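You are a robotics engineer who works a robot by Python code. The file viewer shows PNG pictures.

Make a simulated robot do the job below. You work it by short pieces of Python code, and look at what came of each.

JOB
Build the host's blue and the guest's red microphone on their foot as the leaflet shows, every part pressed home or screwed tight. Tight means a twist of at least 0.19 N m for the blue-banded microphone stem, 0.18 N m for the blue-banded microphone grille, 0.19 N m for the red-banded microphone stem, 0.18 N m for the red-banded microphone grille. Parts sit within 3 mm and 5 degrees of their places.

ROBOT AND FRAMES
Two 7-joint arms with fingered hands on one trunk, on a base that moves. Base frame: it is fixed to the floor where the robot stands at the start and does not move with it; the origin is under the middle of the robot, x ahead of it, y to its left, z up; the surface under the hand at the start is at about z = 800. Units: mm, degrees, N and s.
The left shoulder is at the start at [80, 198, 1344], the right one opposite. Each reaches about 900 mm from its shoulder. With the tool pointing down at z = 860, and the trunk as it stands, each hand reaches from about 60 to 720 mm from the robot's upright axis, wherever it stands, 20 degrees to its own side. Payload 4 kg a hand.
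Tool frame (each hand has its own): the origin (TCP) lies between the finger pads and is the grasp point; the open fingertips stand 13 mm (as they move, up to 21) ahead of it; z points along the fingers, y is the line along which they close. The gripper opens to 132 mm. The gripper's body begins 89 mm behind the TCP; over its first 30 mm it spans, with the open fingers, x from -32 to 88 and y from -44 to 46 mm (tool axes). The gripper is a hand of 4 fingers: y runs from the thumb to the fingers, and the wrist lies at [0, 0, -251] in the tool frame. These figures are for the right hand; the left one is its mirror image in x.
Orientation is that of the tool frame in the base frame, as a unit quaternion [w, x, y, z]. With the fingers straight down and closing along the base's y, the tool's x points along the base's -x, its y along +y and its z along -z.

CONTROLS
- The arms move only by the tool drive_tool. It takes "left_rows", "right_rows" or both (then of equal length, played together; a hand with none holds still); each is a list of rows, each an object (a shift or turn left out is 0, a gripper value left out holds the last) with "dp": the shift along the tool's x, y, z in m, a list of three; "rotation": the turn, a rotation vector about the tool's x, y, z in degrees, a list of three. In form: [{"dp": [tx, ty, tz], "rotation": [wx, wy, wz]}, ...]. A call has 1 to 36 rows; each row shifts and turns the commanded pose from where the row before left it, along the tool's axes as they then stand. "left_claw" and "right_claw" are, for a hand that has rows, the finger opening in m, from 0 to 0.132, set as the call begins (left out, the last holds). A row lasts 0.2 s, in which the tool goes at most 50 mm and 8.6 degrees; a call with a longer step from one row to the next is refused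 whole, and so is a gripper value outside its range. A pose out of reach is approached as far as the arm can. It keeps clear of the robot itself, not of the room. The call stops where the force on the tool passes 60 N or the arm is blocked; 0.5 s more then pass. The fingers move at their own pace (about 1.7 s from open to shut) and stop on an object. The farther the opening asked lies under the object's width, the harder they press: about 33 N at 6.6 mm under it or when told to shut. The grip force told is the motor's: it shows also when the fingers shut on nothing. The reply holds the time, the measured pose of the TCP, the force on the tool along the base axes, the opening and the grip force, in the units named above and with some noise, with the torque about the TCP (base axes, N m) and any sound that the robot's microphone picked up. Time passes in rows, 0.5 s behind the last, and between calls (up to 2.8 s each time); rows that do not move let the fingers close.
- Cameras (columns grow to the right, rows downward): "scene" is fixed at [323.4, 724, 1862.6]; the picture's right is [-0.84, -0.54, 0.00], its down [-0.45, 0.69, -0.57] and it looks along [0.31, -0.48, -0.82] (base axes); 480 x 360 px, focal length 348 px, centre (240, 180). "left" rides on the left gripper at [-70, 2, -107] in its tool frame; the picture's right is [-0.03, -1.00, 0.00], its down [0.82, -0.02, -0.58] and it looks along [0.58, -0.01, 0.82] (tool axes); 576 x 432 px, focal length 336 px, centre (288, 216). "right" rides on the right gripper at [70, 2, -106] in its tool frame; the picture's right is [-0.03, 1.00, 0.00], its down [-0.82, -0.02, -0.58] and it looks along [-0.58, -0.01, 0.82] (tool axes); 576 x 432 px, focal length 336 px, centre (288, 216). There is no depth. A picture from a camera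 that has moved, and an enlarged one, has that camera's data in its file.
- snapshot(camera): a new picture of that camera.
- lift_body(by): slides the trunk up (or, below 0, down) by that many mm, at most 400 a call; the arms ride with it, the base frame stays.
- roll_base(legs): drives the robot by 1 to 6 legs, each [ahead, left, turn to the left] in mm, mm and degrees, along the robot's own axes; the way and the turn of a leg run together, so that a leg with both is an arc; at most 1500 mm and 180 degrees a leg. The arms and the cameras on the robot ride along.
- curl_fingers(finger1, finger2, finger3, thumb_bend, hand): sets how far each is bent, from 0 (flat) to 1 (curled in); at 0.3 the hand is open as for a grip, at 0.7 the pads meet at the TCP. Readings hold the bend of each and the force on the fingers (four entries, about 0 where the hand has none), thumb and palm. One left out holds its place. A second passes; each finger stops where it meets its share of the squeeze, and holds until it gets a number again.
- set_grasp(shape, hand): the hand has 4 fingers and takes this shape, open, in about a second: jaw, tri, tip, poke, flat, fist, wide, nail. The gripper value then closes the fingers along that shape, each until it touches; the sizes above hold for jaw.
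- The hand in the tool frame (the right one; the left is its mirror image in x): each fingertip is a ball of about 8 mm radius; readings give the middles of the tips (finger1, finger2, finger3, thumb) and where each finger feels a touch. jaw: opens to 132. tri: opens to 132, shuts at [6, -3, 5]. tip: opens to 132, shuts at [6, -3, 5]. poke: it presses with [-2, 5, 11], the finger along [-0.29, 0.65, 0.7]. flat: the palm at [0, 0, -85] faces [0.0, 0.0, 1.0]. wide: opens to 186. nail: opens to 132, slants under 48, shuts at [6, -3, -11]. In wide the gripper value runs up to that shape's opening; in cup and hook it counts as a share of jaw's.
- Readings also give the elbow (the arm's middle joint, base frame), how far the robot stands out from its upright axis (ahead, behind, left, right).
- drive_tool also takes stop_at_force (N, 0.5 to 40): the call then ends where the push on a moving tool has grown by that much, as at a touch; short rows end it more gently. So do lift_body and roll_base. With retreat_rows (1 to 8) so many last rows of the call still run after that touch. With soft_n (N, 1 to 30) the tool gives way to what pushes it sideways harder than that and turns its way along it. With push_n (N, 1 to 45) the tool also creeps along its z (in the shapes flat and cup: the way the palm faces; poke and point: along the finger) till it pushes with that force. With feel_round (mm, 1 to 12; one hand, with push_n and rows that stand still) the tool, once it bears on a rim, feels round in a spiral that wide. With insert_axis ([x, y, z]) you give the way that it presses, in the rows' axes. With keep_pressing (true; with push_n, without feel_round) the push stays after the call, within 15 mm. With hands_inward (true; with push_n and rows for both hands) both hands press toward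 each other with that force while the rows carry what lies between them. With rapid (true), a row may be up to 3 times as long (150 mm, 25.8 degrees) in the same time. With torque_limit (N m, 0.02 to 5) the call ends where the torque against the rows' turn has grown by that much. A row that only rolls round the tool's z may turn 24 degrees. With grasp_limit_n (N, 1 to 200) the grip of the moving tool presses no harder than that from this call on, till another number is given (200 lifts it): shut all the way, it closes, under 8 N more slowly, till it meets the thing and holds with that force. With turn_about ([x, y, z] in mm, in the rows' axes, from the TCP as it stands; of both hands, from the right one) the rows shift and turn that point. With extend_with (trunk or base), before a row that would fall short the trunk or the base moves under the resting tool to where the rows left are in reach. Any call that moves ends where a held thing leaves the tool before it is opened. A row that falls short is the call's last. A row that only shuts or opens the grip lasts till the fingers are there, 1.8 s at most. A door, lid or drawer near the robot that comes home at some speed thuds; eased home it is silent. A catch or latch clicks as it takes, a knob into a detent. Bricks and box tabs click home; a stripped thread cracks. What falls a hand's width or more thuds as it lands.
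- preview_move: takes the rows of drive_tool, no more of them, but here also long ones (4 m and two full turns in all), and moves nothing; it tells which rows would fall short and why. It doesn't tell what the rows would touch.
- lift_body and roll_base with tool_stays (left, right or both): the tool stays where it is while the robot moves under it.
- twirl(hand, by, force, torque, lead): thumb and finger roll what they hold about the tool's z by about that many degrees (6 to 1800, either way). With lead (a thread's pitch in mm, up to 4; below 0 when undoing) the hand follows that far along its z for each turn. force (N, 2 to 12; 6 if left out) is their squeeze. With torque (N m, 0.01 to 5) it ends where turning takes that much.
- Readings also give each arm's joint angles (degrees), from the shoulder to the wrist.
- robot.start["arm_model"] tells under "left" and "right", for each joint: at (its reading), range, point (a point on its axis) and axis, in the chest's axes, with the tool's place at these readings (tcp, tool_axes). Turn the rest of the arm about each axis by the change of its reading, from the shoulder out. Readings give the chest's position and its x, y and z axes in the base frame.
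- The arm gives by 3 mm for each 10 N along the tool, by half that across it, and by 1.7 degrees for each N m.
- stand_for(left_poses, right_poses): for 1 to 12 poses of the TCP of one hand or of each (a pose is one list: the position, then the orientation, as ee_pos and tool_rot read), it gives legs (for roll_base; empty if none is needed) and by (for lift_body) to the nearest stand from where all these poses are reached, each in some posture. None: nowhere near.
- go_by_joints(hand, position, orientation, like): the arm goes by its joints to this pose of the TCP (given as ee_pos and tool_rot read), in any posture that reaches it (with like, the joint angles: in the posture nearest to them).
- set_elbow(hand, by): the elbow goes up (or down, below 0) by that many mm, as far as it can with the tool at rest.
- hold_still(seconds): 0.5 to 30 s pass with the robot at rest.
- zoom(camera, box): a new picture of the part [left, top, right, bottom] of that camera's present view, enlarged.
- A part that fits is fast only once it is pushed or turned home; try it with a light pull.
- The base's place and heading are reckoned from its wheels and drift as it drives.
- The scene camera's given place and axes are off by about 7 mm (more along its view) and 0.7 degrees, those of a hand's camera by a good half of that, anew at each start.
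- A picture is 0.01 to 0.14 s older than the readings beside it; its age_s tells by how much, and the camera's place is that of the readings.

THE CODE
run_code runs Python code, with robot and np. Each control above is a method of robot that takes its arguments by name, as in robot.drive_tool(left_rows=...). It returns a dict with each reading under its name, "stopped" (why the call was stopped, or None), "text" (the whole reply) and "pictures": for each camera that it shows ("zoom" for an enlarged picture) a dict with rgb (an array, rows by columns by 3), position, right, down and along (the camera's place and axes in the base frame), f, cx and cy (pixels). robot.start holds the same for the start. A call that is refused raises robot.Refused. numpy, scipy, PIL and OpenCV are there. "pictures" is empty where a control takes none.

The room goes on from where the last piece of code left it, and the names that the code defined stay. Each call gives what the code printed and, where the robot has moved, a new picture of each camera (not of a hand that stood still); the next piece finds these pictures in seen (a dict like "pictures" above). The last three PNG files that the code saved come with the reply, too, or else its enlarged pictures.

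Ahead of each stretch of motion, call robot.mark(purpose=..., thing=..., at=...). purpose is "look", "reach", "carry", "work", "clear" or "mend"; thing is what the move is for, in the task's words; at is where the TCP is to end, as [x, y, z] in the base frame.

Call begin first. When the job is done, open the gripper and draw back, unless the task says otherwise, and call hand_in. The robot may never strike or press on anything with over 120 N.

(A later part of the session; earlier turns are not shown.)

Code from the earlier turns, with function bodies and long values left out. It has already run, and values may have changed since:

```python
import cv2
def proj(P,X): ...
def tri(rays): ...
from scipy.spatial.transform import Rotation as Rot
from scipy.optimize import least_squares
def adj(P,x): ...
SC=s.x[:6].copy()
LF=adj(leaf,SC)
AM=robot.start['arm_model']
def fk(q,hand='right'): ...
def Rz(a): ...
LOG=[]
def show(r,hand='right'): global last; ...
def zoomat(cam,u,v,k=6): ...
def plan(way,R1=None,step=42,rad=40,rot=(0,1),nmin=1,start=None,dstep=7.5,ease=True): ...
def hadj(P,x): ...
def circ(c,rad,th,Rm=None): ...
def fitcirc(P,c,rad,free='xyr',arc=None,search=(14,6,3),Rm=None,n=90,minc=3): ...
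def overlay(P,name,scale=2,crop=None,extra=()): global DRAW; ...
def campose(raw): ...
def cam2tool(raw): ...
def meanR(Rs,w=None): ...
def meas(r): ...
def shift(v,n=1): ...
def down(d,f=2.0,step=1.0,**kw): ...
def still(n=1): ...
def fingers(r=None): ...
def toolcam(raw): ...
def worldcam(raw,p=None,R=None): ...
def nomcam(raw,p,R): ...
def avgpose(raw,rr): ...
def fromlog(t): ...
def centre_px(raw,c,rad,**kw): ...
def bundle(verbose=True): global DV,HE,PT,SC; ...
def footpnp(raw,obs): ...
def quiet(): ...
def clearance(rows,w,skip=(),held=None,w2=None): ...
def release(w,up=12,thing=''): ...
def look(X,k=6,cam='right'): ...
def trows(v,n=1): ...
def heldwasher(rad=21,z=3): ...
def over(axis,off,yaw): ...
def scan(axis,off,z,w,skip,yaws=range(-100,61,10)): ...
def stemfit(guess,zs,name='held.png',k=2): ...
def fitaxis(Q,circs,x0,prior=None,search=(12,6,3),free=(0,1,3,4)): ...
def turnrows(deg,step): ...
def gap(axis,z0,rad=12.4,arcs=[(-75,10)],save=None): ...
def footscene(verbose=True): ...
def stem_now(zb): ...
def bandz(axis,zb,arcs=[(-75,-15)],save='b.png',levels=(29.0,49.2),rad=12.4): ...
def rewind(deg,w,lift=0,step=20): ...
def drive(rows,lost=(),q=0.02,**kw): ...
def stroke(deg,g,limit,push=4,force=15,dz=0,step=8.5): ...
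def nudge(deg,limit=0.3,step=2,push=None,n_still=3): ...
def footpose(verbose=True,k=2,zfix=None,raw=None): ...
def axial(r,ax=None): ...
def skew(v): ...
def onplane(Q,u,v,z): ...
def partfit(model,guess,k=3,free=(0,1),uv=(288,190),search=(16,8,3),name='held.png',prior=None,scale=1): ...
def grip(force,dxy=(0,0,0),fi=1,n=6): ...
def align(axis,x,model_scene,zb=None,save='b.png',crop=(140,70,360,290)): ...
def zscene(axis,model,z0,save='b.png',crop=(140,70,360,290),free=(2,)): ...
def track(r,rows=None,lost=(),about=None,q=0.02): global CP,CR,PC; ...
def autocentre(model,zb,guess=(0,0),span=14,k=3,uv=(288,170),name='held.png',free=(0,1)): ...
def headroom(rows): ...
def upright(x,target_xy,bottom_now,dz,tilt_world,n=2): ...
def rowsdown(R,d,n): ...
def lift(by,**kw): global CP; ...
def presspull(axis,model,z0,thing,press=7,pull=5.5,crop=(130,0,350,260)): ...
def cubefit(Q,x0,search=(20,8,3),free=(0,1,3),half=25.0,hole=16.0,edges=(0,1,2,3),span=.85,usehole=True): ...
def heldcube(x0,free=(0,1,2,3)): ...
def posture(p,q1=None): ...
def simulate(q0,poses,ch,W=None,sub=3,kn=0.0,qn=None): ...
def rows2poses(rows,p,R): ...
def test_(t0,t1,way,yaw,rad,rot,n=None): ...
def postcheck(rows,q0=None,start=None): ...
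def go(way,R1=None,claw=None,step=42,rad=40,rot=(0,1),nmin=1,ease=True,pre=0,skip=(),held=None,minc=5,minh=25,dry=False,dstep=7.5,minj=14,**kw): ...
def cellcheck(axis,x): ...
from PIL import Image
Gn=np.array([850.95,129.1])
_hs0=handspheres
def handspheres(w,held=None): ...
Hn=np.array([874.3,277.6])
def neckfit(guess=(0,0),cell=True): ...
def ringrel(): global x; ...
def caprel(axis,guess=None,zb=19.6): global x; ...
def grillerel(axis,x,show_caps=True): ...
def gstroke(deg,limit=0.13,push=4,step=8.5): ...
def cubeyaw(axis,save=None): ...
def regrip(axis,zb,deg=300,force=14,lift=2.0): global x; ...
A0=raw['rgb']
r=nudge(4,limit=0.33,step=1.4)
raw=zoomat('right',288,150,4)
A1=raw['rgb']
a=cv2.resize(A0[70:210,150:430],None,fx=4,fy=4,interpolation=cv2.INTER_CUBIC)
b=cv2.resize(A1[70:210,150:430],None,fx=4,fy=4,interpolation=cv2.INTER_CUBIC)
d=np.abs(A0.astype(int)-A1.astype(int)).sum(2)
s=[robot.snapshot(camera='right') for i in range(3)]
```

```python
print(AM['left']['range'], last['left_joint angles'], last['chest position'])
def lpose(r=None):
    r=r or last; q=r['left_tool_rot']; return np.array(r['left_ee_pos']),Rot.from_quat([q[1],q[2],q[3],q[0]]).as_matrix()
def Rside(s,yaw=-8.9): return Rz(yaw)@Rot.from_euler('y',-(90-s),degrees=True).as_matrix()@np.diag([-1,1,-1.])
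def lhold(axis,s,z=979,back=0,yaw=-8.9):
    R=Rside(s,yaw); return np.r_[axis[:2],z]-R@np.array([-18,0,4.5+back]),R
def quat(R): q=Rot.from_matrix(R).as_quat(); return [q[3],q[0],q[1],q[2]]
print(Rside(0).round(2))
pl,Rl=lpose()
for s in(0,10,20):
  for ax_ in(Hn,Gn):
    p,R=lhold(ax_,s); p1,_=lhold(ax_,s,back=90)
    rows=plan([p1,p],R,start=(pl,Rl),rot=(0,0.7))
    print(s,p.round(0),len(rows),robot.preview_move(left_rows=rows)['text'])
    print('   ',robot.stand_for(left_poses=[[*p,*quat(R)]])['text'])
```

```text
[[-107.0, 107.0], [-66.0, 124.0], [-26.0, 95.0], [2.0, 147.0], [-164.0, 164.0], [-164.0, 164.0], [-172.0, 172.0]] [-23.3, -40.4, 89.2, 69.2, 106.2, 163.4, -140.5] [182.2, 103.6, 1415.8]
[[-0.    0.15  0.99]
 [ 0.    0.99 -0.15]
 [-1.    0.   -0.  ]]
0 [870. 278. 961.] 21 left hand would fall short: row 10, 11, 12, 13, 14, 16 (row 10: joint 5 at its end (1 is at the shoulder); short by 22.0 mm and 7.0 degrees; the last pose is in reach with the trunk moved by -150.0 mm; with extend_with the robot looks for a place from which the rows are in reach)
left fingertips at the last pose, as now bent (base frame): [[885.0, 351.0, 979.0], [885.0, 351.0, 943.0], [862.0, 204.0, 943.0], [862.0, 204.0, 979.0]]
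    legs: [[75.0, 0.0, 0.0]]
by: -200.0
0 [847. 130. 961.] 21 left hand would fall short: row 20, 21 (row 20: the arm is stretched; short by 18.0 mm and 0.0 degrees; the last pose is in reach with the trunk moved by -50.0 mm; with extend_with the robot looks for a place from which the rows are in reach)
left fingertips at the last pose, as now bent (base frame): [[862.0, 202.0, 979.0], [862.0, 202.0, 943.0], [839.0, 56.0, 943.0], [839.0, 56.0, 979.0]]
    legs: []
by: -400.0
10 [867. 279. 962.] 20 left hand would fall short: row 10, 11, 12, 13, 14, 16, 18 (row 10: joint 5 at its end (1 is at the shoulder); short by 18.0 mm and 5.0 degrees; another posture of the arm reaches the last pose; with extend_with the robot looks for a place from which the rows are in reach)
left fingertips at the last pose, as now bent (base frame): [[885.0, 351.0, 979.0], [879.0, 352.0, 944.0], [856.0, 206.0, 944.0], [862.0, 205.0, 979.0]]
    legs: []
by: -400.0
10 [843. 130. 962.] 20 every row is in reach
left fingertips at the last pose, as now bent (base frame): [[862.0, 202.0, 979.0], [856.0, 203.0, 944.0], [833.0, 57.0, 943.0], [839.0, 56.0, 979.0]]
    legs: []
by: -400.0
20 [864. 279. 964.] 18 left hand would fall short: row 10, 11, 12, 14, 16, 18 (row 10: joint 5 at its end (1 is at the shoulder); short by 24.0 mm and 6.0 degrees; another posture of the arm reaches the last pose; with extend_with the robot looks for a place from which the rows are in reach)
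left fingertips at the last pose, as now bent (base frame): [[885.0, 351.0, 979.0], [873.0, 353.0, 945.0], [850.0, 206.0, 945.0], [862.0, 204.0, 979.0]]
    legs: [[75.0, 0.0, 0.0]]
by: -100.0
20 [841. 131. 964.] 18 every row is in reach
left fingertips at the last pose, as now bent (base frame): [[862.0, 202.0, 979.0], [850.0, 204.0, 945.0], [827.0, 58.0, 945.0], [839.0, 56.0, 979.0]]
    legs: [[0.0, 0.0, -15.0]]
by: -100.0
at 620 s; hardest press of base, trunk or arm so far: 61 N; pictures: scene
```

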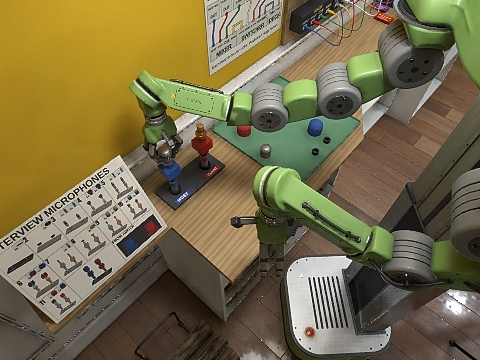

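```python
loL,hiL=np.array(AM['left']['range']).T; RB=Rz(35.6)
def fkw(q,hand,ch):
    p,R,pts_=fk(q,hand); return ch+RB@p,RB@R,[ch+RB@a for a in pts_]
ch0=np.array(last['chest position'])
print(fkw(last['left_joint angles'],'left',ch0)[0],pl, np.round(fkw(last['left_joint angles'],'left',ch0)[2]))
print(np.round(fkw(last['right_joint angles'],'right',ch0)[2]))
def ikL(p,R,ch,q0,w=0.02):
    mid=(loL+hiL)/2
    def f(q):
        P_,R_,_=fkw(q,'left',ch); return np.r_[P_-p,Rot.from_matrix(R_@R.T).as_rotvec()*300,w*10*((q-mid)/((hiL-loL)/2))**3*5]
    s=least_squares(f,np.clip(q0,loL+1,hiL-1),bounds=(loL,hiL),max_nfev=80); return s.x,np.linalg.norm(s.fun[:6])
rng=np.random.default_rng(0)
for dz in(0,-80):
  for s in(10,20):
    for nm,ax_ in(('H',Hn),('G',Gn)):
        p,R=lhold(ax_,s); sol=[]
        for i in range(8):
            q,e=ikL(p,R,ch0+[0,0,dz],rng.uniform(loL*.8,hiL*.8))
            if e<1.5 and not any(np.abs(q-a).max()<15 for a in sol): sol.append(q)
        print(dz,s,nm,[a.round(0).tolist() for a in sol])
```

```text
[ 451.12645447  380.51031144 1065.13548927] [ 450.8  380.7 1063.8] [[ 130.  310. 1516.]
 [ 130.  310. 1416.]
 [  24.  287. 1288.]
 [ 171.  319. 1205.]
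 [ 272.  341. 1219.]
 [ 450.  380. 1317.]
 [ 451.  380. 1247.]]
[[ 360.  -11. 1516.]
 [ 360.  -11. 1416.]
 [ 469.   50. 1304.]
 [ 608.  128. 1239.]
 [ 698.  179. 1229.]
 [ 873.  278. 1282.]
 [ 873.  278. 1212.]]
0 10 H []
0 10 G [[-52.0, 37.0, -2.0, 31.0, -146.0, -19.0, -112.0], [-52.0, 36.0, -1.0, 30.0, 24.0, 19.0, 59.0]]
0 20 H [[-35.0, 30.0, 7.0, 40.0, 57.0, -13.0, 36.0], [-35.0, 31.0, 4.0, 42.0, -131.0, 13.0, -148.0]]
0 20 G [[-52.0, 31.0, 1.0, 46.0, -40.0, -12.0, 138.0], [-52.0, 25.0, 22.0, 27.0, 110.0, 9.0, -22.0]]
-80 10 H [[-35.0, 22.0, 13.0, 50.0, 62.0, -13.0, 33.0], [-35.0, 25.0, 6.0, 56.0, -129.0, 14.0, -149.0]]
-80 10 G [[-52.0, 15.0, 33.0, 33.0, 95.0, 9.0, -8.0], [-52.0, 26.0, 2.0, 59.0, -43.0, -13.0, 140.0]]
-80 20 H [[-35.0, 20.0, 20.0, 52.0, 29.0, -28.0, 73.0]]
-80 20 G [[-52.0, 22.0, 15.0, 57.0, -10.0, -29.0, 116.0], [-52.0, 12.0, 45.0, 28.0, 149.0, 20.0, -67.0]]
at 620 s; hardest press of base, trunk or arm so far: 61 N; pictures: none, as the robot has not moved
```

```python
def Rside(s,yaw=-8.9,flip=False):
    R=Rz(yaw)@Rot.from_euler('y',-(90-s),degrees=True).as_matrix()@np.diag([-1,1,-1.])
    return R@Rz(180) if flip else R
def lhold(axis,s,z=979,back=0,yaw=-8.9,flip=False):
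    R=Rside(s,yaw,flip); return np.r_[axis[:2],z]-R@np.array([18 if flip else -18,0,4.5+back]),R
def ikfix(p,R,ch,q0,j3):
    idx=[0,1,3,4,5,6]
    def full(v): q=np.zeros(7); q[idx]=v; q[2]=j3; return q
    def f(v):
        P_,R_,_=fkw(full(v),'left',ch); return np.r_[P_-p,Rot.from_matrix(R_@R.T).as_rotvec()*300]
    s=least_squares(f,np.array(q0,float)[idx],max_nfev=100); q=full(s.x); q[4:]=(q[4:]+180)%360-180
    if q[5]<0: q[5]*=-1; q[4]=(q[4])%360-180; q[6]=(q[6])%360-180
    return q,np.linalg.norm(s.fun)
for s in(20,30):
  for nm,ax_ in(('H',Hn),('G',Gn)):
    for flip in(False,True):
        p,R=lhold(ax_,s,flip=flip,yaw=-11); out=[]
        for j3 in(0,15,30,45,60):
            q,e=ikfix(p,R,ch0,[-40,25,j3,40,140,25,0],j3)
            if e<1: out.append(q.round(0).astype(int).tolist())
        print(s,nm,'down' if flip else 'up',out)
```

```text
20 H up [[-34, 33, 0, 44, -117, 16, -148], [-34, 28, 15, 31, -106, 15, -160], [-34, 27, 30, 9, -70, 14, 163]]
20 H down [[-34, 33, 0, 44, -126, 16, 24], [-34, 28, 15, 31, -114, 15, 13], [-34, 27, 30, 9, -78, 14, -24]]
20 G up [[-51, 31, 0, 47, 149, 11, -63], [-51, 26, 15, 34, 139, 8, -51], [-51, 24, 30, 15, 76, 5, 13]]
20 G down [[-51, 31, 0, 47, 154, 11, 122], [-51, 26, 15, 34, 139, 8, 129], [-51, 24, 30, 15, 77, 5, -168]]
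30 H up [[-34, 34, 0, 50, -164, 31, -126], [-34, 28, 15, 39, -161, 29, -127], [-34, 25, 30, 22, -154, 23, -133]]
30 H down [[-34, 34, 0, 50, -164, 31, 54], [-34, 28, 15, 39, -161, 29, 53], [-34, 25, 30, 22, -154, 23, 47]]
30 G up [[-51, 33, 0, 52, 163, 30, -87], [-51, 27, 15, 41, 163, 27, -85], [-51, 23, 30, 25, 162, 22, -81]]
30 G down [[-51, 33, 0, 52, 163, 30, 93], [-51, 27, 15, 41, 163, 27, 95], [-51, 23, 30, 25, 162, 22, 99]]
at 620 s; hardest press of base, trunk or arm so far: 61 N; pictures: none, as the robot has not moved
```

```python
def ikq(p,R,ch,q0,j3):
    idx=[0,1,3,4,5,6]
    def full(v): q=np.zeros(7); q[idx]=v; q[2]=j3; return q
    def f(v):
        P_,R_,_=fkw(full(v),'left',ch); return np.r_[P_-p,Rot.from_matrix(R_@R.T).as_rotvec()*300]
    s=least_squares(f,np.array(q0,float)[idx],max_nfev=100); return full(s.x),np.linalg.norm(s.fun)
for nm,ax_,q0 in(('H',Hn,[-34,30,10,45,30,-22,-140]),('G',Gn,[-51,30,10,45,-20,-22,-90])):
    for back in(0,45,90,130):
        p,R=lhold(ax_,25,back=back,flip=True,yaw=-12.4 if nm=='H' else -8.9); q,e=ikq(p,R,ch0,q0,12); print(nm,back,p.round(0),q.round(0),round(e,2))
def armspheres(q,hand,ch,w):
    p,R,J=fkw(q,hand,ch); S=_hs0(w).copy()
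    if hand=='left': S[:,0]*=-1
    X=np.c_[p+S[:,:3]@R.T,S[:,3]]; E=[]
    for a,b,rr in((1,2,65),(2,3,60),(3,4,55),(4,5,45)):
        for t in np.linspace(0,1,5): E.append([*(J[a]*(1-t)+J[b]*t),rr])
    return np.r_[X,E]
def gap(A,B): return (np.linalg.norm(A[:,None,:3]-B[None,:,:3],axis=2)-A[:,None,3]-B[None,:,3]).min()
Rs=armspheres(last['right_joint angles'],'right',ch0,40)
pPre,RL=lhold(Hn,25,back=90,flip=True,yaw=-12.4); qPre,e=ikq(pPre,RL,ch0,[-34,30,10,45,30,-22,-140],12)
qa=np.array(last['left_joint angles'])
for t in np.linspace(0,1,11):
    q=qa+(qPre-qa)*t; A=armspheres(q,'left',ch0,100); p,R,J=fkw(q,'left',ch0); n=len(A)-20
    print(round(t,1),p.round(0),R[:,2].round(2),'gapR',round(gap(A,Rs)),'minz',round((A[:,2]-A[:,3]).min()),'maxy',round((A[:n,1]+A[:n,3]).max()),'maxx',round((A[:,0]+A[:,3]).max()))
pH,_=lhold(Hn,25,flip=True,yaw=-12.4); qH,_=ikq(pH,RL,ch0,qPre,12); print('gap at hold',gap(armspheres(qH,'left',ch0,30),Rs))
# leaflet corners from the scene
Ps=adj(robot.snapshot(camera='scene')['pictures']['scene'],SC)
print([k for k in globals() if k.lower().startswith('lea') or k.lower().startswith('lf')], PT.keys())
```

```text
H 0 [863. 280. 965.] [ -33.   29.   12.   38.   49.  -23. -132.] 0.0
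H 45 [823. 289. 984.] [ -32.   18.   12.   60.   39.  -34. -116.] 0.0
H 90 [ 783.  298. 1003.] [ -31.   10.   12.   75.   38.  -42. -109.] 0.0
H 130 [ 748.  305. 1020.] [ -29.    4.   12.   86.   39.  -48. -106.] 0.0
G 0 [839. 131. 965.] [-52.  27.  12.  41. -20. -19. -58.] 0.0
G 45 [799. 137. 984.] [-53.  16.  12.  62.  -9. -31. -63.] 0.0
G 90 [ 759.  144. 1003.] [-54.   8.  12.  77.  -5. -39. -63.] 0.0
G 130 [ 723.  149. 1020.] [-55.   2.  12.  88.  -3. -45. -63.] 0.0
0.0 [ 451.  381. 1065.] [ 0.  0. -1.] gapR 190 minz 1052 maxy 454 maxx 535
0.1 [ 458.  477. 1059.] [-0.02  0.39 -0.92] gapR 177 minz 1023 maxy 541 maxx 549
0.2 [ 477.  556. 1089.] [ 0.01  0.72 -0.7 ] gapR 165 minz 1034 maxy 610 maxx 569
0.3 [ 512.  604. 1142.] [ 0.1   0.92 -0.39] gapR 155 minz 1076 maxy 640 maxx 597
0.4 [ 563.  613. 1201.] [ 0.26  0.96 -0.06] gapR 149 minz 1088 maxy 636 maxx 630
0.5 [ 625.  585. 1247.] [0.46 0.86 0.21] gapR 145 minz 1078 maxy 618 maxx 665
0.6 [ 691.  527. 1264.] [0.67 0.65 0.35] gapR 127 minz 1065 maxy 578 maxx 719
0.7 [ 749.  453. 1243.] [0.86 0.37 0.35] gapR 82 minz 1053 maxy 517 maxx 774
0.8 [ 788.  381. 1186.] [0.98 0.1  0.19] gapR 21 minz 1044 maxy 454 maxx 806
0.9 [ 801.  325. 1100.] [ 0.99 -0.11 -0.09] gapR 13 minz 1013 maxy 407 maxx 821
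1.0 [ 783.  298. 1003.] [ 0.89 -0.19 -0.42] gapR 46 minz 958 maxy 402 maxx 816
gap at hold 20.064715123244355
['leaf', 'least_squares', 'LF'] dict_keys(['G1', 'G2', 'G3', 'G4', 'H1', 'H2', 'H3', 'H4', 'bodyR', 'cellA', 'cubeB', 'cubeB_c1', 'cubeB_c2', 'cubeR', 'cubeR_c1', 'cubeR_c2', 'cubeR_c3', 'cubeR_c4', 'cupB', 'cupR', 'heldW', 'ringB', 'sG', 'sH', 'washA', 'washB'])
at 620 s; hardest press of base, trunk or arm so far: 61 N; pictures: none, as the robot has not moved
```

```python
print(LF)
def simL(q0,poses,ch):
    q=np.array(q0,float); out=[]
    for p,R in poses:
        for it in range(4):
            P_,R_,_=fkw(q,'left',ch); J=np.zeros((6,7))
            for i in range(7):
                d=q.copy();d[i]+=.05; P2,R2,_=fkw(d,'left',ch); J[:3,i]=(P2-P_)/.05; J[3:,i]=Rot.from_matrix(R2@R_.T).as_rotvec()/.05*300
            e=np.r_[p-P_,Rot.from_matrix(R@R_.T).as_rotvec()*300]
            q=np.clip(q+J.T@np.linalg.solve(J@J.T+1e-2*np.eye(6),e),loL,hiL)
        out.append(q.copy())
    return np.array(out)
def jpath(qa,qb,n=10,w=90):
    for t in np.linspace(0,1,n+1):
        q=qa+(qb-qa)*t; A=armspheres(q,'left',ch0,w); p,R,J=fkw(q,'left',ch0); k=len(A)-20
        print('  ',round(t,1),p.round(0),R[:,2].round(2),'gapR',round(gap(A,Rs)),'minz',round((A[:,2]-A[:,3]).min()),'y',round((A[:k,1]-A[:k,3]).min()),round((A[:k,1]+A[:k,3]).max()),'maxx',round((A[:,0]+A[:,3]).max()))
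pl,Rl=lpose()
for p1,s1,y1 in(([640,385,1060],25,25),([680,370,1040],20,18),([660,380,1050],10,20)):
    R1=Rside(s1,y1); rows=plan([p1],R1,start=(pl,Rl))
    Q_=simL(last['left_joint angles'],rows2poses(rows,pl,Rl),ch0)
    print(p1,len(rows),robot.preview_move(left_rows=rows)['text'].split('\n')[0],Q_[-1].round(0),'j5max',Q_[:,4].max().round(0),'J3x',[round(fk(q,'left')[2][2][0]) for q in Q_])
    jpath(Q_[-1],qPre,5)
```

```text
{'position': array([ 320.69492272,  721.22535008, 1865.71734908]), 'right': array([-0.844162  , -0.5360229 ,  0.00671148]), 'down': array([-0.44423018,  0.69261843, -0.56832401]), 'along': array([ 0.29998618, -0.482784  , -0.82280973]), 'f': 2085.0, 'cx': 1440.0, 'cy': 180.0, 'age_s': 0.097, 'rgb': array([[[153, 118,  27],
        [153, 119,  28],
        [153, 118,  28],
        ...,
        [ 32,  40,  26],
        [ 38,  48,  32],
        [ 44,  55,  39]],

       [[155, 120,  29],
        [154, 120,  28],
        [154, 119,  28],
        ...,
        [ 25,  30,  17],
        [ 24,  31,  17],
        [ 31,  40,  25]],

       [[154, 119,  27],
        [155, 120,  28],
        [154, 119,  27],
        ...,
        [ 19,  20,   5],
        [ 20,  24,  10],
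        [ 26,  32,  19]],

       ...,

       [[ 74,  65,  51],
        [ 76,  67,  53],
        [ 73,  65,  51],
        ...,
        [165, 138, 115],
        [165, 139, 116],
        [165, 139, 116]],

       [[ 75,  65,  52],
        [ 75,  66,  53],
        [ 74,  66,  52],
        ...,
        [167, 140, 117],
        [167, 141, 118],
        [168, 142, 119]],

       [[ 75,  66,  52],
        [ 73,  65,  51],
        [ 73,  65,  51],
        ...,
        [167, 140, 117],
        [165, 139, 117],
        [167, 140, 119]]], shape=(1080, 1440, 3), dtype=uint8)}
[640, 385, 1060] 11 every row is in reach [-40. -16.  21. 106. 130.  63. -73.] j5max 131.0 J3x [-18, -9, 5, 15, 23, 28, 32, 35, 39, 42, 43]
   0.0 [ 640.  385. 1060.] [ 0.82  0.38 -0.42] gapR 120 minz 1030 y 232 448 maxx 681
   0.2 [ 683.  414. 1139.] [ 0.88  0.47 -0.05] gapR 78 minz 1030 y 240 473 maxx 721
   0.4 [ 722.  383. 1190.] [0.93 0.3  0.21] gapR 41 minz 1028 y 251 424 maxx 754
   0.6 [ 759.  325. 1181.] [0.98 0.02 0.22] gapR 5 minz 1026 y 226 374 maxx 784
   0.8 [ 785.  284. 1109.] [ 0.98 -0.19 -0.03] gapR 26 minz 1026 y 218 388 maxx 808
   1.0 [ 783.  298. 1003.] [ 0.89 -0.19 -0.42] gapR 45 minz 958 y 230 402 maxx 814
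[680, 370, 1040] 12 every row is in reach [-38. -10.  15.  99. 137.  46. -70.] j5max 139.0 J3x [-17, -7, 7, 19, 26, 31, 35, 39, 43, 48, 52, 54]
   0.0 [ 680.  370. 1040.] [ 0.89  0.29 -0.34] gapR 102 minz 1013 y 241 435 maxx 715
   0.2 [ 715.  387. 1112.] [ 0.94  0.33 -0.03] gapR 55 minz 1019 y 249 449 maxx 745
   0.4 [ 744.  356. 1156.] [0.97 0.17 0.16] gapR 23 minz 1020 y 242 399 maxx 770
   0.6 [ 769.  307. 1148.] [ 0.99 -0.06  0.14] gapR 23 minz 1021 y 219 379 maxx 790
   0.8 [ 785.  278. 1088.] [ 0.97 -0.22 -0.08] gapR 39 minz 1012 y 212 390 maxx 809
   1.0 [ 783.  298. 1003.] [ 0.89 -0.19 -0.42] gapR 45 minz 958 y 230 402 maxx 814
[660, 380, 1050] 13 every row is in reach [-39. -12.   9. 102. 120.  34. -48.] j5max 136.0 J3x [-18, -10, 3, 13, 19, 23, 26, 28, 31, 35, 41, 47, 50]
   0.0 [ 660.  380. 1050.] [ 0.93  0.34 -0.17] gapR 112 minz 1007 y 239 443 maxx 694
   0.2 [ 699.  364. 1105.] [0.97 0.25 0.05] gapR 71 minz 1007 y 247 429 maxx 725
   0.4 [ 731.  327. 1129.] [0.99 0.06 0.14] gapR 55 minz 1009 y 224 371 maxx 753
   0.6 [ 758.  289. 1113.] [ 0.99 -0.13  0.07] gapR 25 minz 1013 y 208 377 maxx 779
   0.8 [ 777.  274. 1065.] [ 0.96 -0.23 -0.14] gapR 42 minz 997 y 209 389 maxx 801
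   1.0 [ 783.  298. 1003.] [ 0.89 -0.19 -0.42] gapR 45 minz 958 y 230 402 maxx 814
at 620 s; hardest press of base, trunk or arm so far: 61 N; pictures: scene
```

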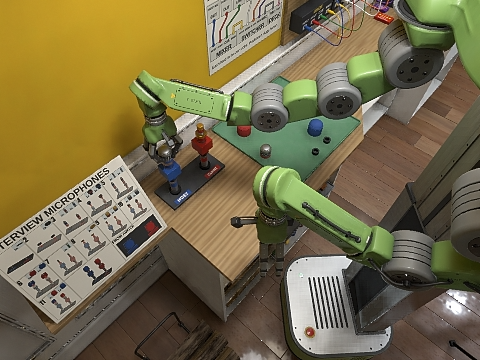

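```python
pPre,RL=lhold(Hn,25,back=125,flip=True,yaw=-12.0); qPre,e=ikq(pPre,RL,ch0,[-30,5,12,85,39,-48,-106],12); print(pPre,qPre.round(0))
for p1,s1,y1 in(([630,370,1025],5,15),([640,365,1030],0,12),([620,375,1020],8,18)):
    R1=Rside(s1,y1); rows=plan([p1],R1,start=(pl,Rl))
    Q_=simL(last['left_joint angles'],rows2poses(rows,pl,Rl),ch0)
    print(p1,len(rows),robot.preview_move(left_rows=rows)['text'].split('\n')[0],Q_[-1].round(0),'j5max',Q_[:,4].max().round(0),'J3',[fk(q,'left')[2][2][:2].round(0).tolist() for q in Q_[::2]])
    jpath(Q_[-1],qPre,5)
```

```text
[ 752.05699433  303.58355297 1017.41552473] [ -30.    4.   12.   85.   38.  -47. -105.]
[630, 370, 1025] 14 every row is in reach [-37. -14.  -1. 105. 104.  20. -23.] j5max 141.0 J3 [[-19.0, 241.0], [-1.0, 239.0], [12.0, 238.0], [16.0, 241.0], [19.0, 243.0], [26.0, 238.0], [42.0, 226.0]]
   0.0 [ 630.  370. 1025.] [ 0.96  0.26 -0.09] gapR 154 minz 991 y 249 435 maxx 658
   0.2 [ 668.  336. 1067.] [0.99 0.1  0.04] gapR 114 minz 992 y 256 404 maxx 687
   0.4 [ 698.  300. 1084.] [ 1.   -0.07  0.06] gapR 73 minz 997 y 214 375 maxx 714
   0.6 [ 722.  276. 1075.] [ 0.98 -0.21 -0.04] gapR 53 minz 1002 y 205 384 maxx 740
   0.8 [ 741.  275. 1049.] [ 0.94 -0.25 -0.21] gapR 72 minz 991 y 210 395 maxx 764
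   1.0 [ 752.  304. 1017.] [ 0.89 -0.19 -0.42] gapR 70 minz 973 y 236 407 maxx 783
[640, 365, 1030] 15 every row is in reach [-35.  -8. -10. 105.  75.  14.   8.] j5max 144.0 J3 [[-19.0, 241.0], [-2.0, 239.0], [12.0, 237.0], [15.0, 240.0], [17.0, 242.0], [23.0, 239.0], [40.0, 226.0], [59.0, 211.0]]
   0.0 [ 640.  365. 1030.] [ 0.98  0.21 -0.  ] gapR 146 minz 975 y 257 431 maxx 664
   0.2 [ 675.  330. 1047.] [1.   0.05 0.02] gapR 115 minz 984 y 257 400 maxx 690
   0.4 [ 702.  302. 1051.] [ 1.   -0.09 -0.03] gapR 71 minz 978 y 217 380 maxx 720
   0.6 [ 724.  287. 1045.] [ 0.97 -0.18 -0.13] gapR 54 minz 975 y 213 388 maxx 744
   0.8 [ 741.  286. 1032.] [ 0.94 -0.22 -0.27] gapR 68 minz 977 y 220 397 maxx 762
   1.0 [ 752.  304. 1017.] [ 0.89 -0.19 -0.42] gapR 70 minz 973 y 236 407 maxx 783
[620, 375, 1020] 14 every row is in reach [-38. -17.   3. 105. 108.  26. -30.] j5max 138.0 J3 [[-19.0, 241.0], [-2.0, 239.0], [12.0, 238.0], [16.0, 242.0], [19.0, 244.0], [25.0, 241.0], [37.0, 231.0]]
   0.0 [ 620.  375. 1020.] [ 0.94  0.31 -0.14] gapR 163 minz 993 y 242 439 maxx 651
   0.2 [ 662.  344. 1073.] [0.99 0.16 0.04] gapR 113 minz 995 y 249 411 maxx 684
   0.4 [ 695.  305. 1096.] [ 1.   -0.03  0.09] gapR 78 minz 999 y 214 369 maxx 713
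   0.6 [ 721.  276. 1088.] [ 0.98 -0.19  0.  ] gapR 46 minz 1006 y 203 380 maxx 740
   0.8 [ 741.  273. 1057.] [ 0.95 -0.26 -0.19] gapR 65 minz 995 y 208 393 maxx 765
   1.0 [ 752.  304. 1017.] [ 0.89 -0.19 -0.42] gapR 70 minz 973 y 236 407 maxx 783
at 620 s; hardest press of base, trunk or arm so far: 61 N; pictures: scene
```

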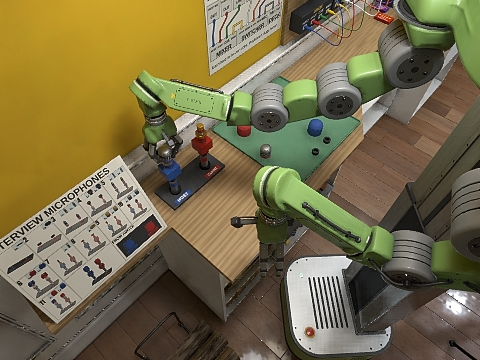

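```python
def lshow(r):
    global last
    last=r; LOG.append({k:v for k,v in r.items() if k!='pictures'})
    print('t',r['t'],'stop:',r['stopped'],'| L pos',r['left_ee_pos'],'F',r['left_ft_force'],'T',r['left_wrist_torque'],'w',r['left_width'],'g',r['left_grasp_force'],'J',r['left_joint angles'])
    print('     R pos',r['right_ee_pos'],'F',r['right_ft_force'],'T',r['right_wrist_torque'],'w',r['right_width'],'chest',r['chest position'])
    for x_ in r['text'].split('\n'):
        if any(w in x_.lower() for w in('sound','click','crack','thud','heard','short')): print('   !!',x_)
pH,RL=lhold(Hn,25,flip=True,yaw=-12.0)
robot.mark(purpose='reach',thing='blue microphone body (to hold it against turning)',at=pH.round(1).tolist())
rows=still(1)+plan([[630,370,1025]],Rside(5,15),start=(pl,Rl))
r=robot.drive_tool(left_rows=rows,right_rows=still(len(rows)),left_claw=0.076,right_claw=0.036); lshow(r)
ch0=np.array(r['chest position']); Rs=armspheres(r['right_joint angles'],'right',ch0,36)
jpath(np.array(r['left_joint angles']),qPre,5); cubeyaw(Hn)
```

```text
t 625.0 stop: None | L pos [631.8, 371.5, 1023.4] F [-0.3, -0.1, 0.8] T [-0.03, -0.01, 0.02] w 75.2 g 0.1 J [-36.7, -17.8, 6.8, 101.4, 103.7, 19.8, -23.0]
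     R pos [874.6, 278.9, 1026.5] F [-0.3, 0.3, -0.2] T [-0.03, -0.05, 0.0] w 35.9 chest [181.0, 103.1, 1412.4]
   0.0 [ 629.  370. 1026.] [ 0.96  0.26 -0.09] gapR 152 minz 991 y 249 435 maxx 657
   0.2 [ 667.  337. 1068.] [0.99 0.1  0.04] gapR 113 minz 992 y 256 404 maxx 686
   0.4 [ 697.  301. 1084.] [ 1.   -0.07  0.06] gapR 73 minz 996 y 213 374 maxx 713
   0.6 [ 720.  276. 1075.] [ 0.98 -0.21 -0.04] gapR 53 minz 1001 y 205 384 maxx 739
   0.8 [ 739.  275. 1047.] [ 0.94 -0.25 -0.21] gapR 72 minz 988 y 210 395 maxx 763
   1.0 [ 751.  303. 1014.] [ 0.89 -0.19 -0.42] gapR 71 minz 970 y 235 406 maxx 782
   cube [872.98 278.96 966.   -12.02   0.     0.  ] 0.31
at 625 s; hardest press of base, trunk or arm so far: 61 N; pictures: scene, right, left, 1004_zoom.png
```

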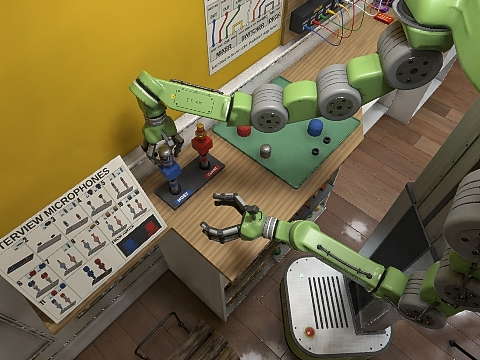

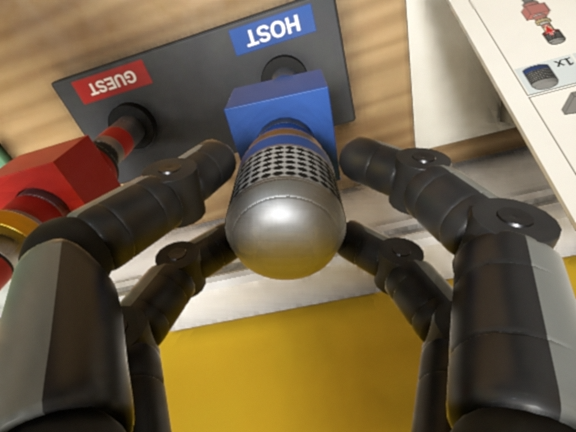

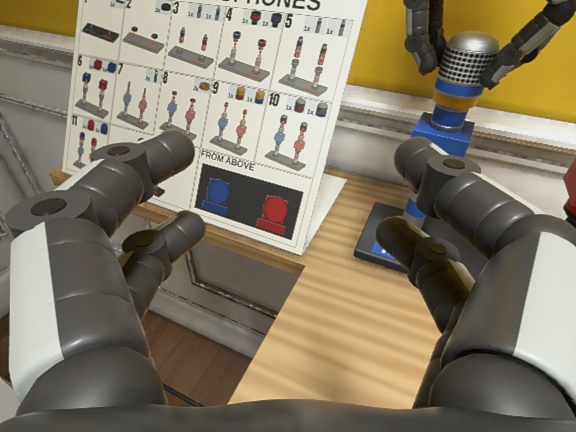

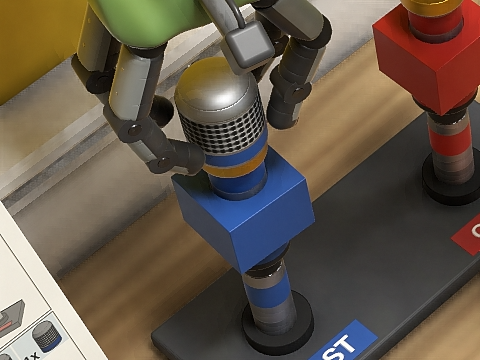

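```python
raw=zoomat('left',458,95,3); Image.fromarray(raw['rgb']).resize((1152,864),Image.LANCZOS).save('a.png')
raw=zoomat('left',270,130,4); Image.fromarray(raw['rgb']).resize((1152,864),Image.LANCZOS).save('b.png')
PL=robot.snapshot(camera='left')['pictures']['left']; Ps=adj(robot.snapshot(camera='scene')['pictures']['scene'],SC)
```

```text
(rays)
at 625 s; hardest press of base, trunk or arm so far: 61 N; pictures: a.png, b.png
```

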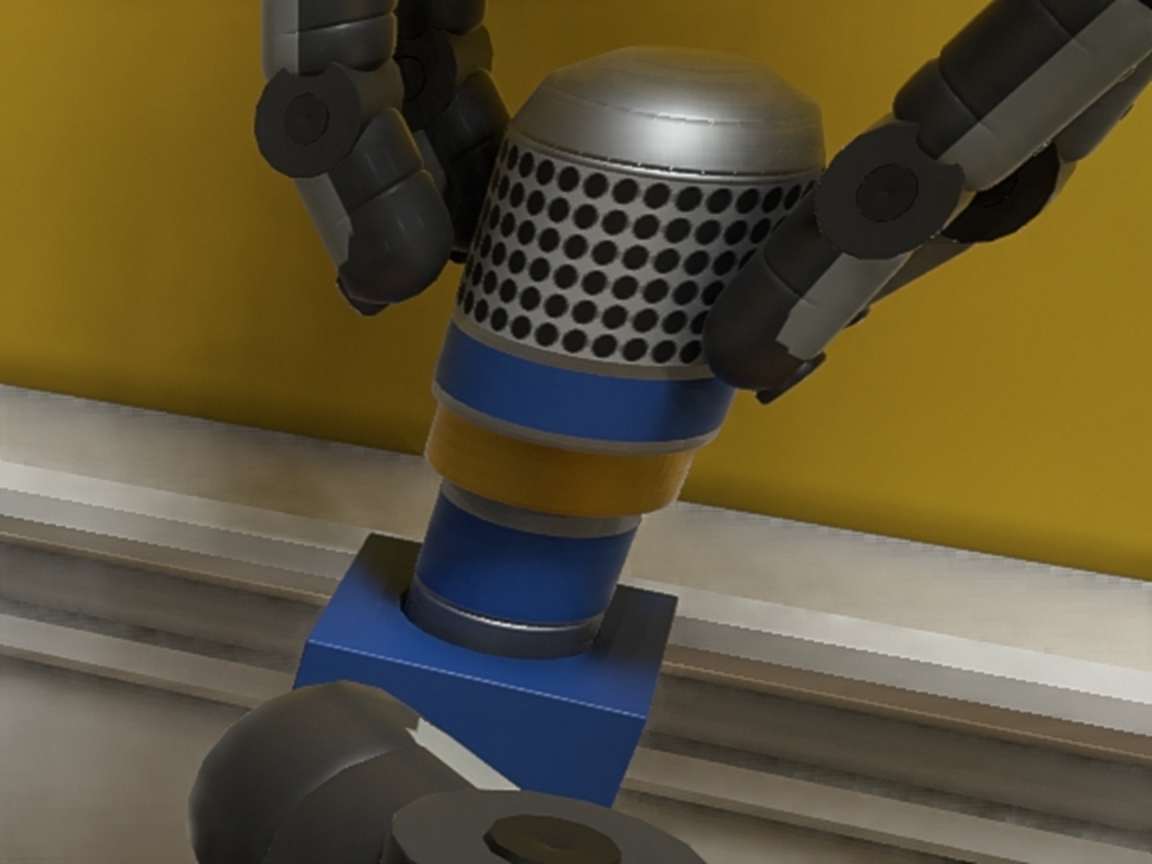

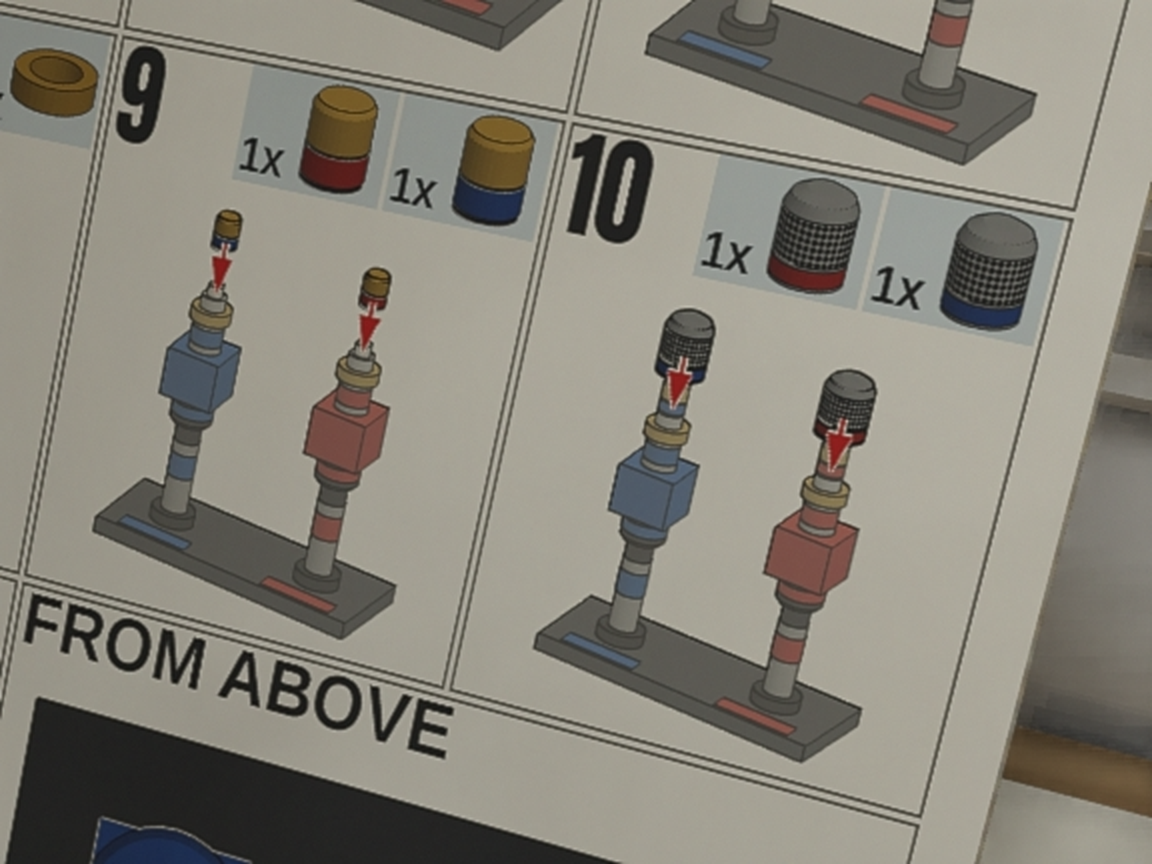

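```python
def ray_(P,u,v):
    d=P['along']+P['right']*(u-P['cx'])/P['f']+P['down']*(v-P['cy'])/P['f']; return np.array(P['position'],float),d/np.linalg.norm(d)
PL={k:(np.array(v) if isinstance(v,list) else v) for k,v in PL.items()}
c1,e1=tri([ray_(PL,304,253),ray_(LF,1005,461)]); c2,e2=tri([ray_(PL,352,15),ray_(LF,735,93)]); print(c1,e1,c2,e2)
pts_=np.array([c1+(c2-c1)*t_ for t_ in np.linspace(0,1.2,25)]); LE=np.c_[pts_,np.zeros(25)]
LE=np.r_[LE,LE+[6,40,0,0],LE+[13,80,0,0]]
qa=np.array(last['left_joint angles']); qH,_=ikq(pH,RL,ch0,qPre,12)
print([round(gap(armspheres(qa+(qPre-qa)*t_,'left',ch0,76),LE)) for t_ in np.linspace(0,1,6)],[round(gap(armspheres(qPre+(qH-qPre)*t_,'left',ch0,76),LE)) for t_ in np.linspace(0,1,6)])
```

```text
[810.63173656 394.31274448 806.69819388] [np.float64(0.7092224672694161), np.float64(0.7092224672693115)] [ 941.79429695  383.73787681 1039.53980415] [np.float64(3.000759695646274), np.float64(3.000759695646148)]
[244, 231, 213, 192, 167, 137] [137, 110, 88, 72, 59, 50]
at 625 s; hardest press of base, trunk or arm so far: 61 N; pictures: none, as the robot has not moved
```

```python
r=robot.go_by_joints(hand='left',position=pPre.round(1).tolist(),orientation=[float(v) for v in quat(RL)],like=[float(v) for v in qPre.round(1)]); lshow(r)
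pl,Rl=lpose(); print(pl-pPre,np.degrees(Rot.from_matrix(Rl@RL.T).as_rotvec()).round(1))
print(robot.preview_move(left_rows=trows([0,0,125],5))['text'])
Image.fromarray(robot.snapshot(camera='left')['pictures']['left']['rgb']).resize((1152,864),Image.LANCZOS).save('a.png')
```

```text
t 627.1 stop: None | L pos [753.6, 303.3, 1016.4] F [-0.1, 0.8, -0.7] T [-0.03, -0.01, -0.01] w 75.6 g 0.1 J [-29.9, 5.1, 10.2, 86.3, 37.2, -46.6, -105.2]
     R pos [874.9, 278.7, 1026.7] F [0.0, -0.3, -0.2] T [0.01, -0.02, 0.0] w 35.9 chest [180.6, 104.8, 1416.7]
[ 1.54300567 -0.28355297 -1.01552473] [ 0.1 -0.2  0.1]
every row is in reach
left fingertips at the last pose, as now bent (base frame): [[850.0, 236.0, 946.0], [865.0, 233.0, 979.0], [884.0, 323.0, 979.0], [869.0, 326.0, 946.0]]
at 627 s; hardest press of base, trunk or arm so far: 61 N; pictures: scene, left, a.png
```

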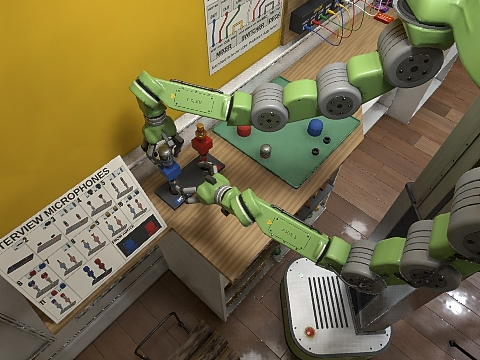

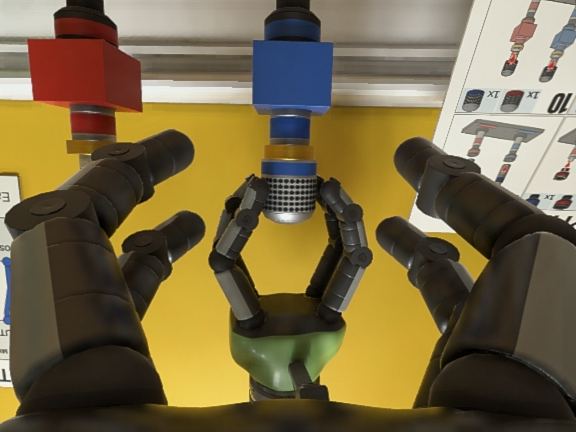

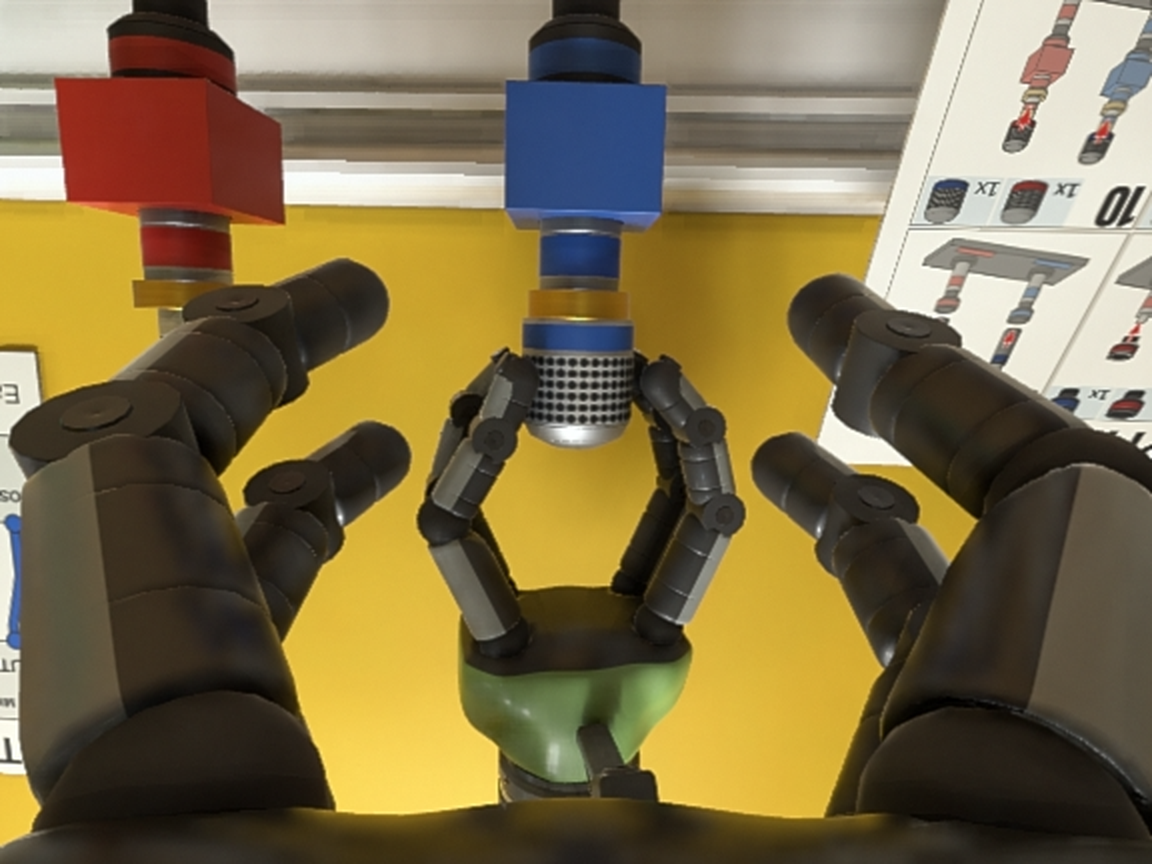

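```python
rows=plan([pH],RL,start=(pl,Rl),step=30,nmin=5)
r=robot.drive_tool(left_rows=rows); lshow(r); print(r['left_fingertips'])
def lview(name='a.png',k=2,uv=(288,200)):
    raw=zoomat('left',*uv,k); Image.fromarray(raw['rgb'][::-1,::-1]).resize((1152,864),Image.LANCZOS).save(name); return raw
lview(); P=look([*Hn,985],6,'scene'); pl,Rl=lpose()
tipsW=pl+np.array(r['left_fingertips'])@Rl.T; print(tipsW.round(1))
overlay(P,'b.png',2,extra=[proj(P,tipsW)])
```

```text
t 629.6 stop: None | L pos [861.4, 279.1, 963.7] F [-0.7, 0.3, -1.2] T [-0.02, 0.0, -0.02] w 75.6 g 0.0 J [-33.7, 33.7, -2.8, 51.0, 42.8, -24.9, -124.1]
     R pos [875.1, 278.7, 1026.6] F [-0.5, -0.4, -0.1] T [0.01, 0.01, 0.0] w 35.9 chest [183.2, 104.2, 1418.9]
[[-18.7, 45.9, 4.6], [18.0, 46.5, 4.9], [17.7, -46.4, 5.1], [-18.2, -46.0, 4.6]]
[[848.1 234.9 945. ]
 [863.5 231.2 978.1]
 [883.  322.  977.4]
 [867.5 324.8 945.1]]
at 630 s; hardest press of base, trunk or arm so far: 61 N; pictures: scene, left, a.png, b.png
```

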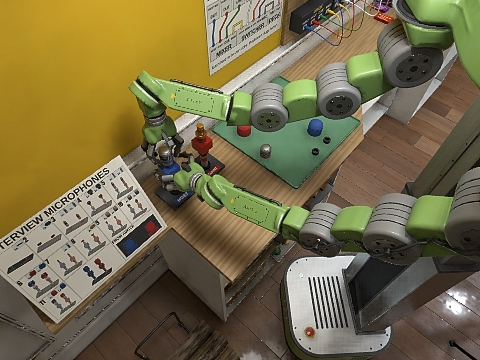

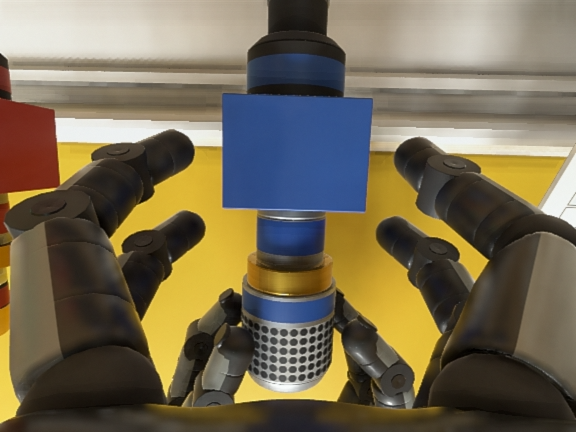

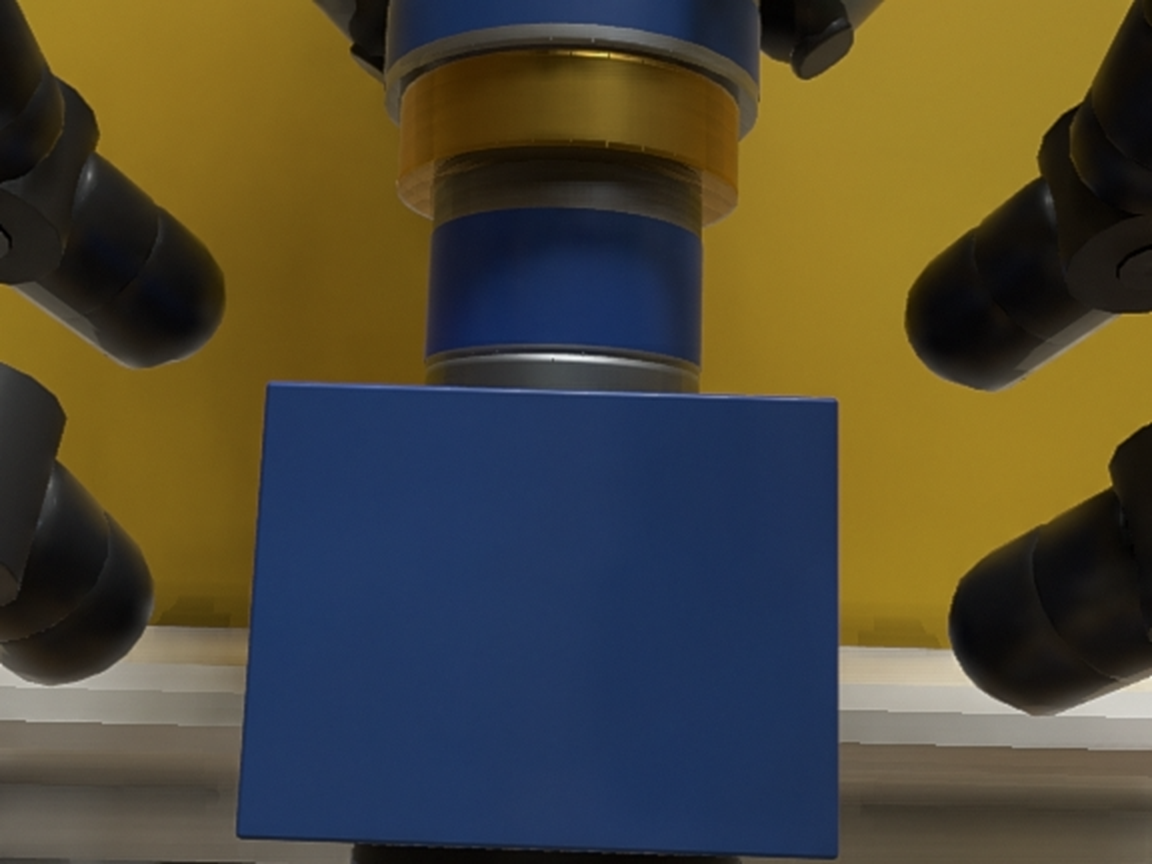

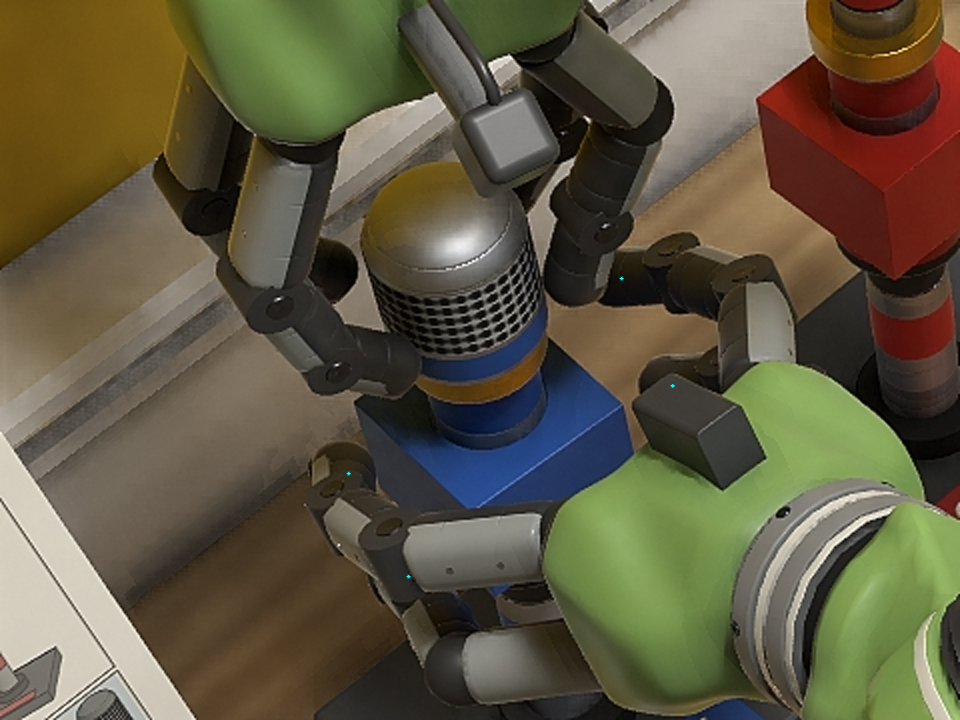

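```python
def lrows(v,n=1): 
    pl,Rl=lpose(); return [{'dp':(Rl.T@np.array(v,float)/n/1000).tolist()} for i in range(n)]
def lfing(r): print('   Ltips',r['left_fingertips'],'ff',r['left_finger forces'],'touch',r.get('left_touch'))
robot.mark(purpose='work',thing='blue microphone body (held against turning)',at=pH.round(1).tolist())
r=robot.drive_tool(left_rows=lrows([0.7,0,1.0])+still(7),left_claw=0.0,grasp_limit_n=24); lshow(r); lfing(r)
lview(); c=cubeyaw(Hn,'b.png')
```

```text
t 631.6 stop: None | L pos [862.4, 279.6, 965.8] F [-0.7, -0.5, 0.4] T [0.02, 0.0, 0.0] w 43.0 g 8.3 J [-33.7, 33.8, -2.8, 50.9, 42.8, -24.9, -124.1]
     R pos [874.5, 278.3, 1026.8] F [-0.6, -1.2, -0.4] T [0.01, 0.01, 0.01] w 35.9 chest [183.3, 104.1, 1418.9]
   Ltips [[-17.5, 33.7, 4.6], [17.7, 22.5, 5.5], [17.4, -20.3, 5.6], [-17.6, -34.2, 5.4]] ff [0.0, 1.3, 1.1, 0.0, 0.1, 0.0] touch [None, [18.7, 14.6, 7.2], [17.6, -13.3, 5.3], None]
   cube [872.67 277.33 966.   -11.92   0.     0.  ] 0.38
at 632 s; hardest press of base, trunk or arm so far: 61 N; pictures: scene, left, a.png, b.png
```

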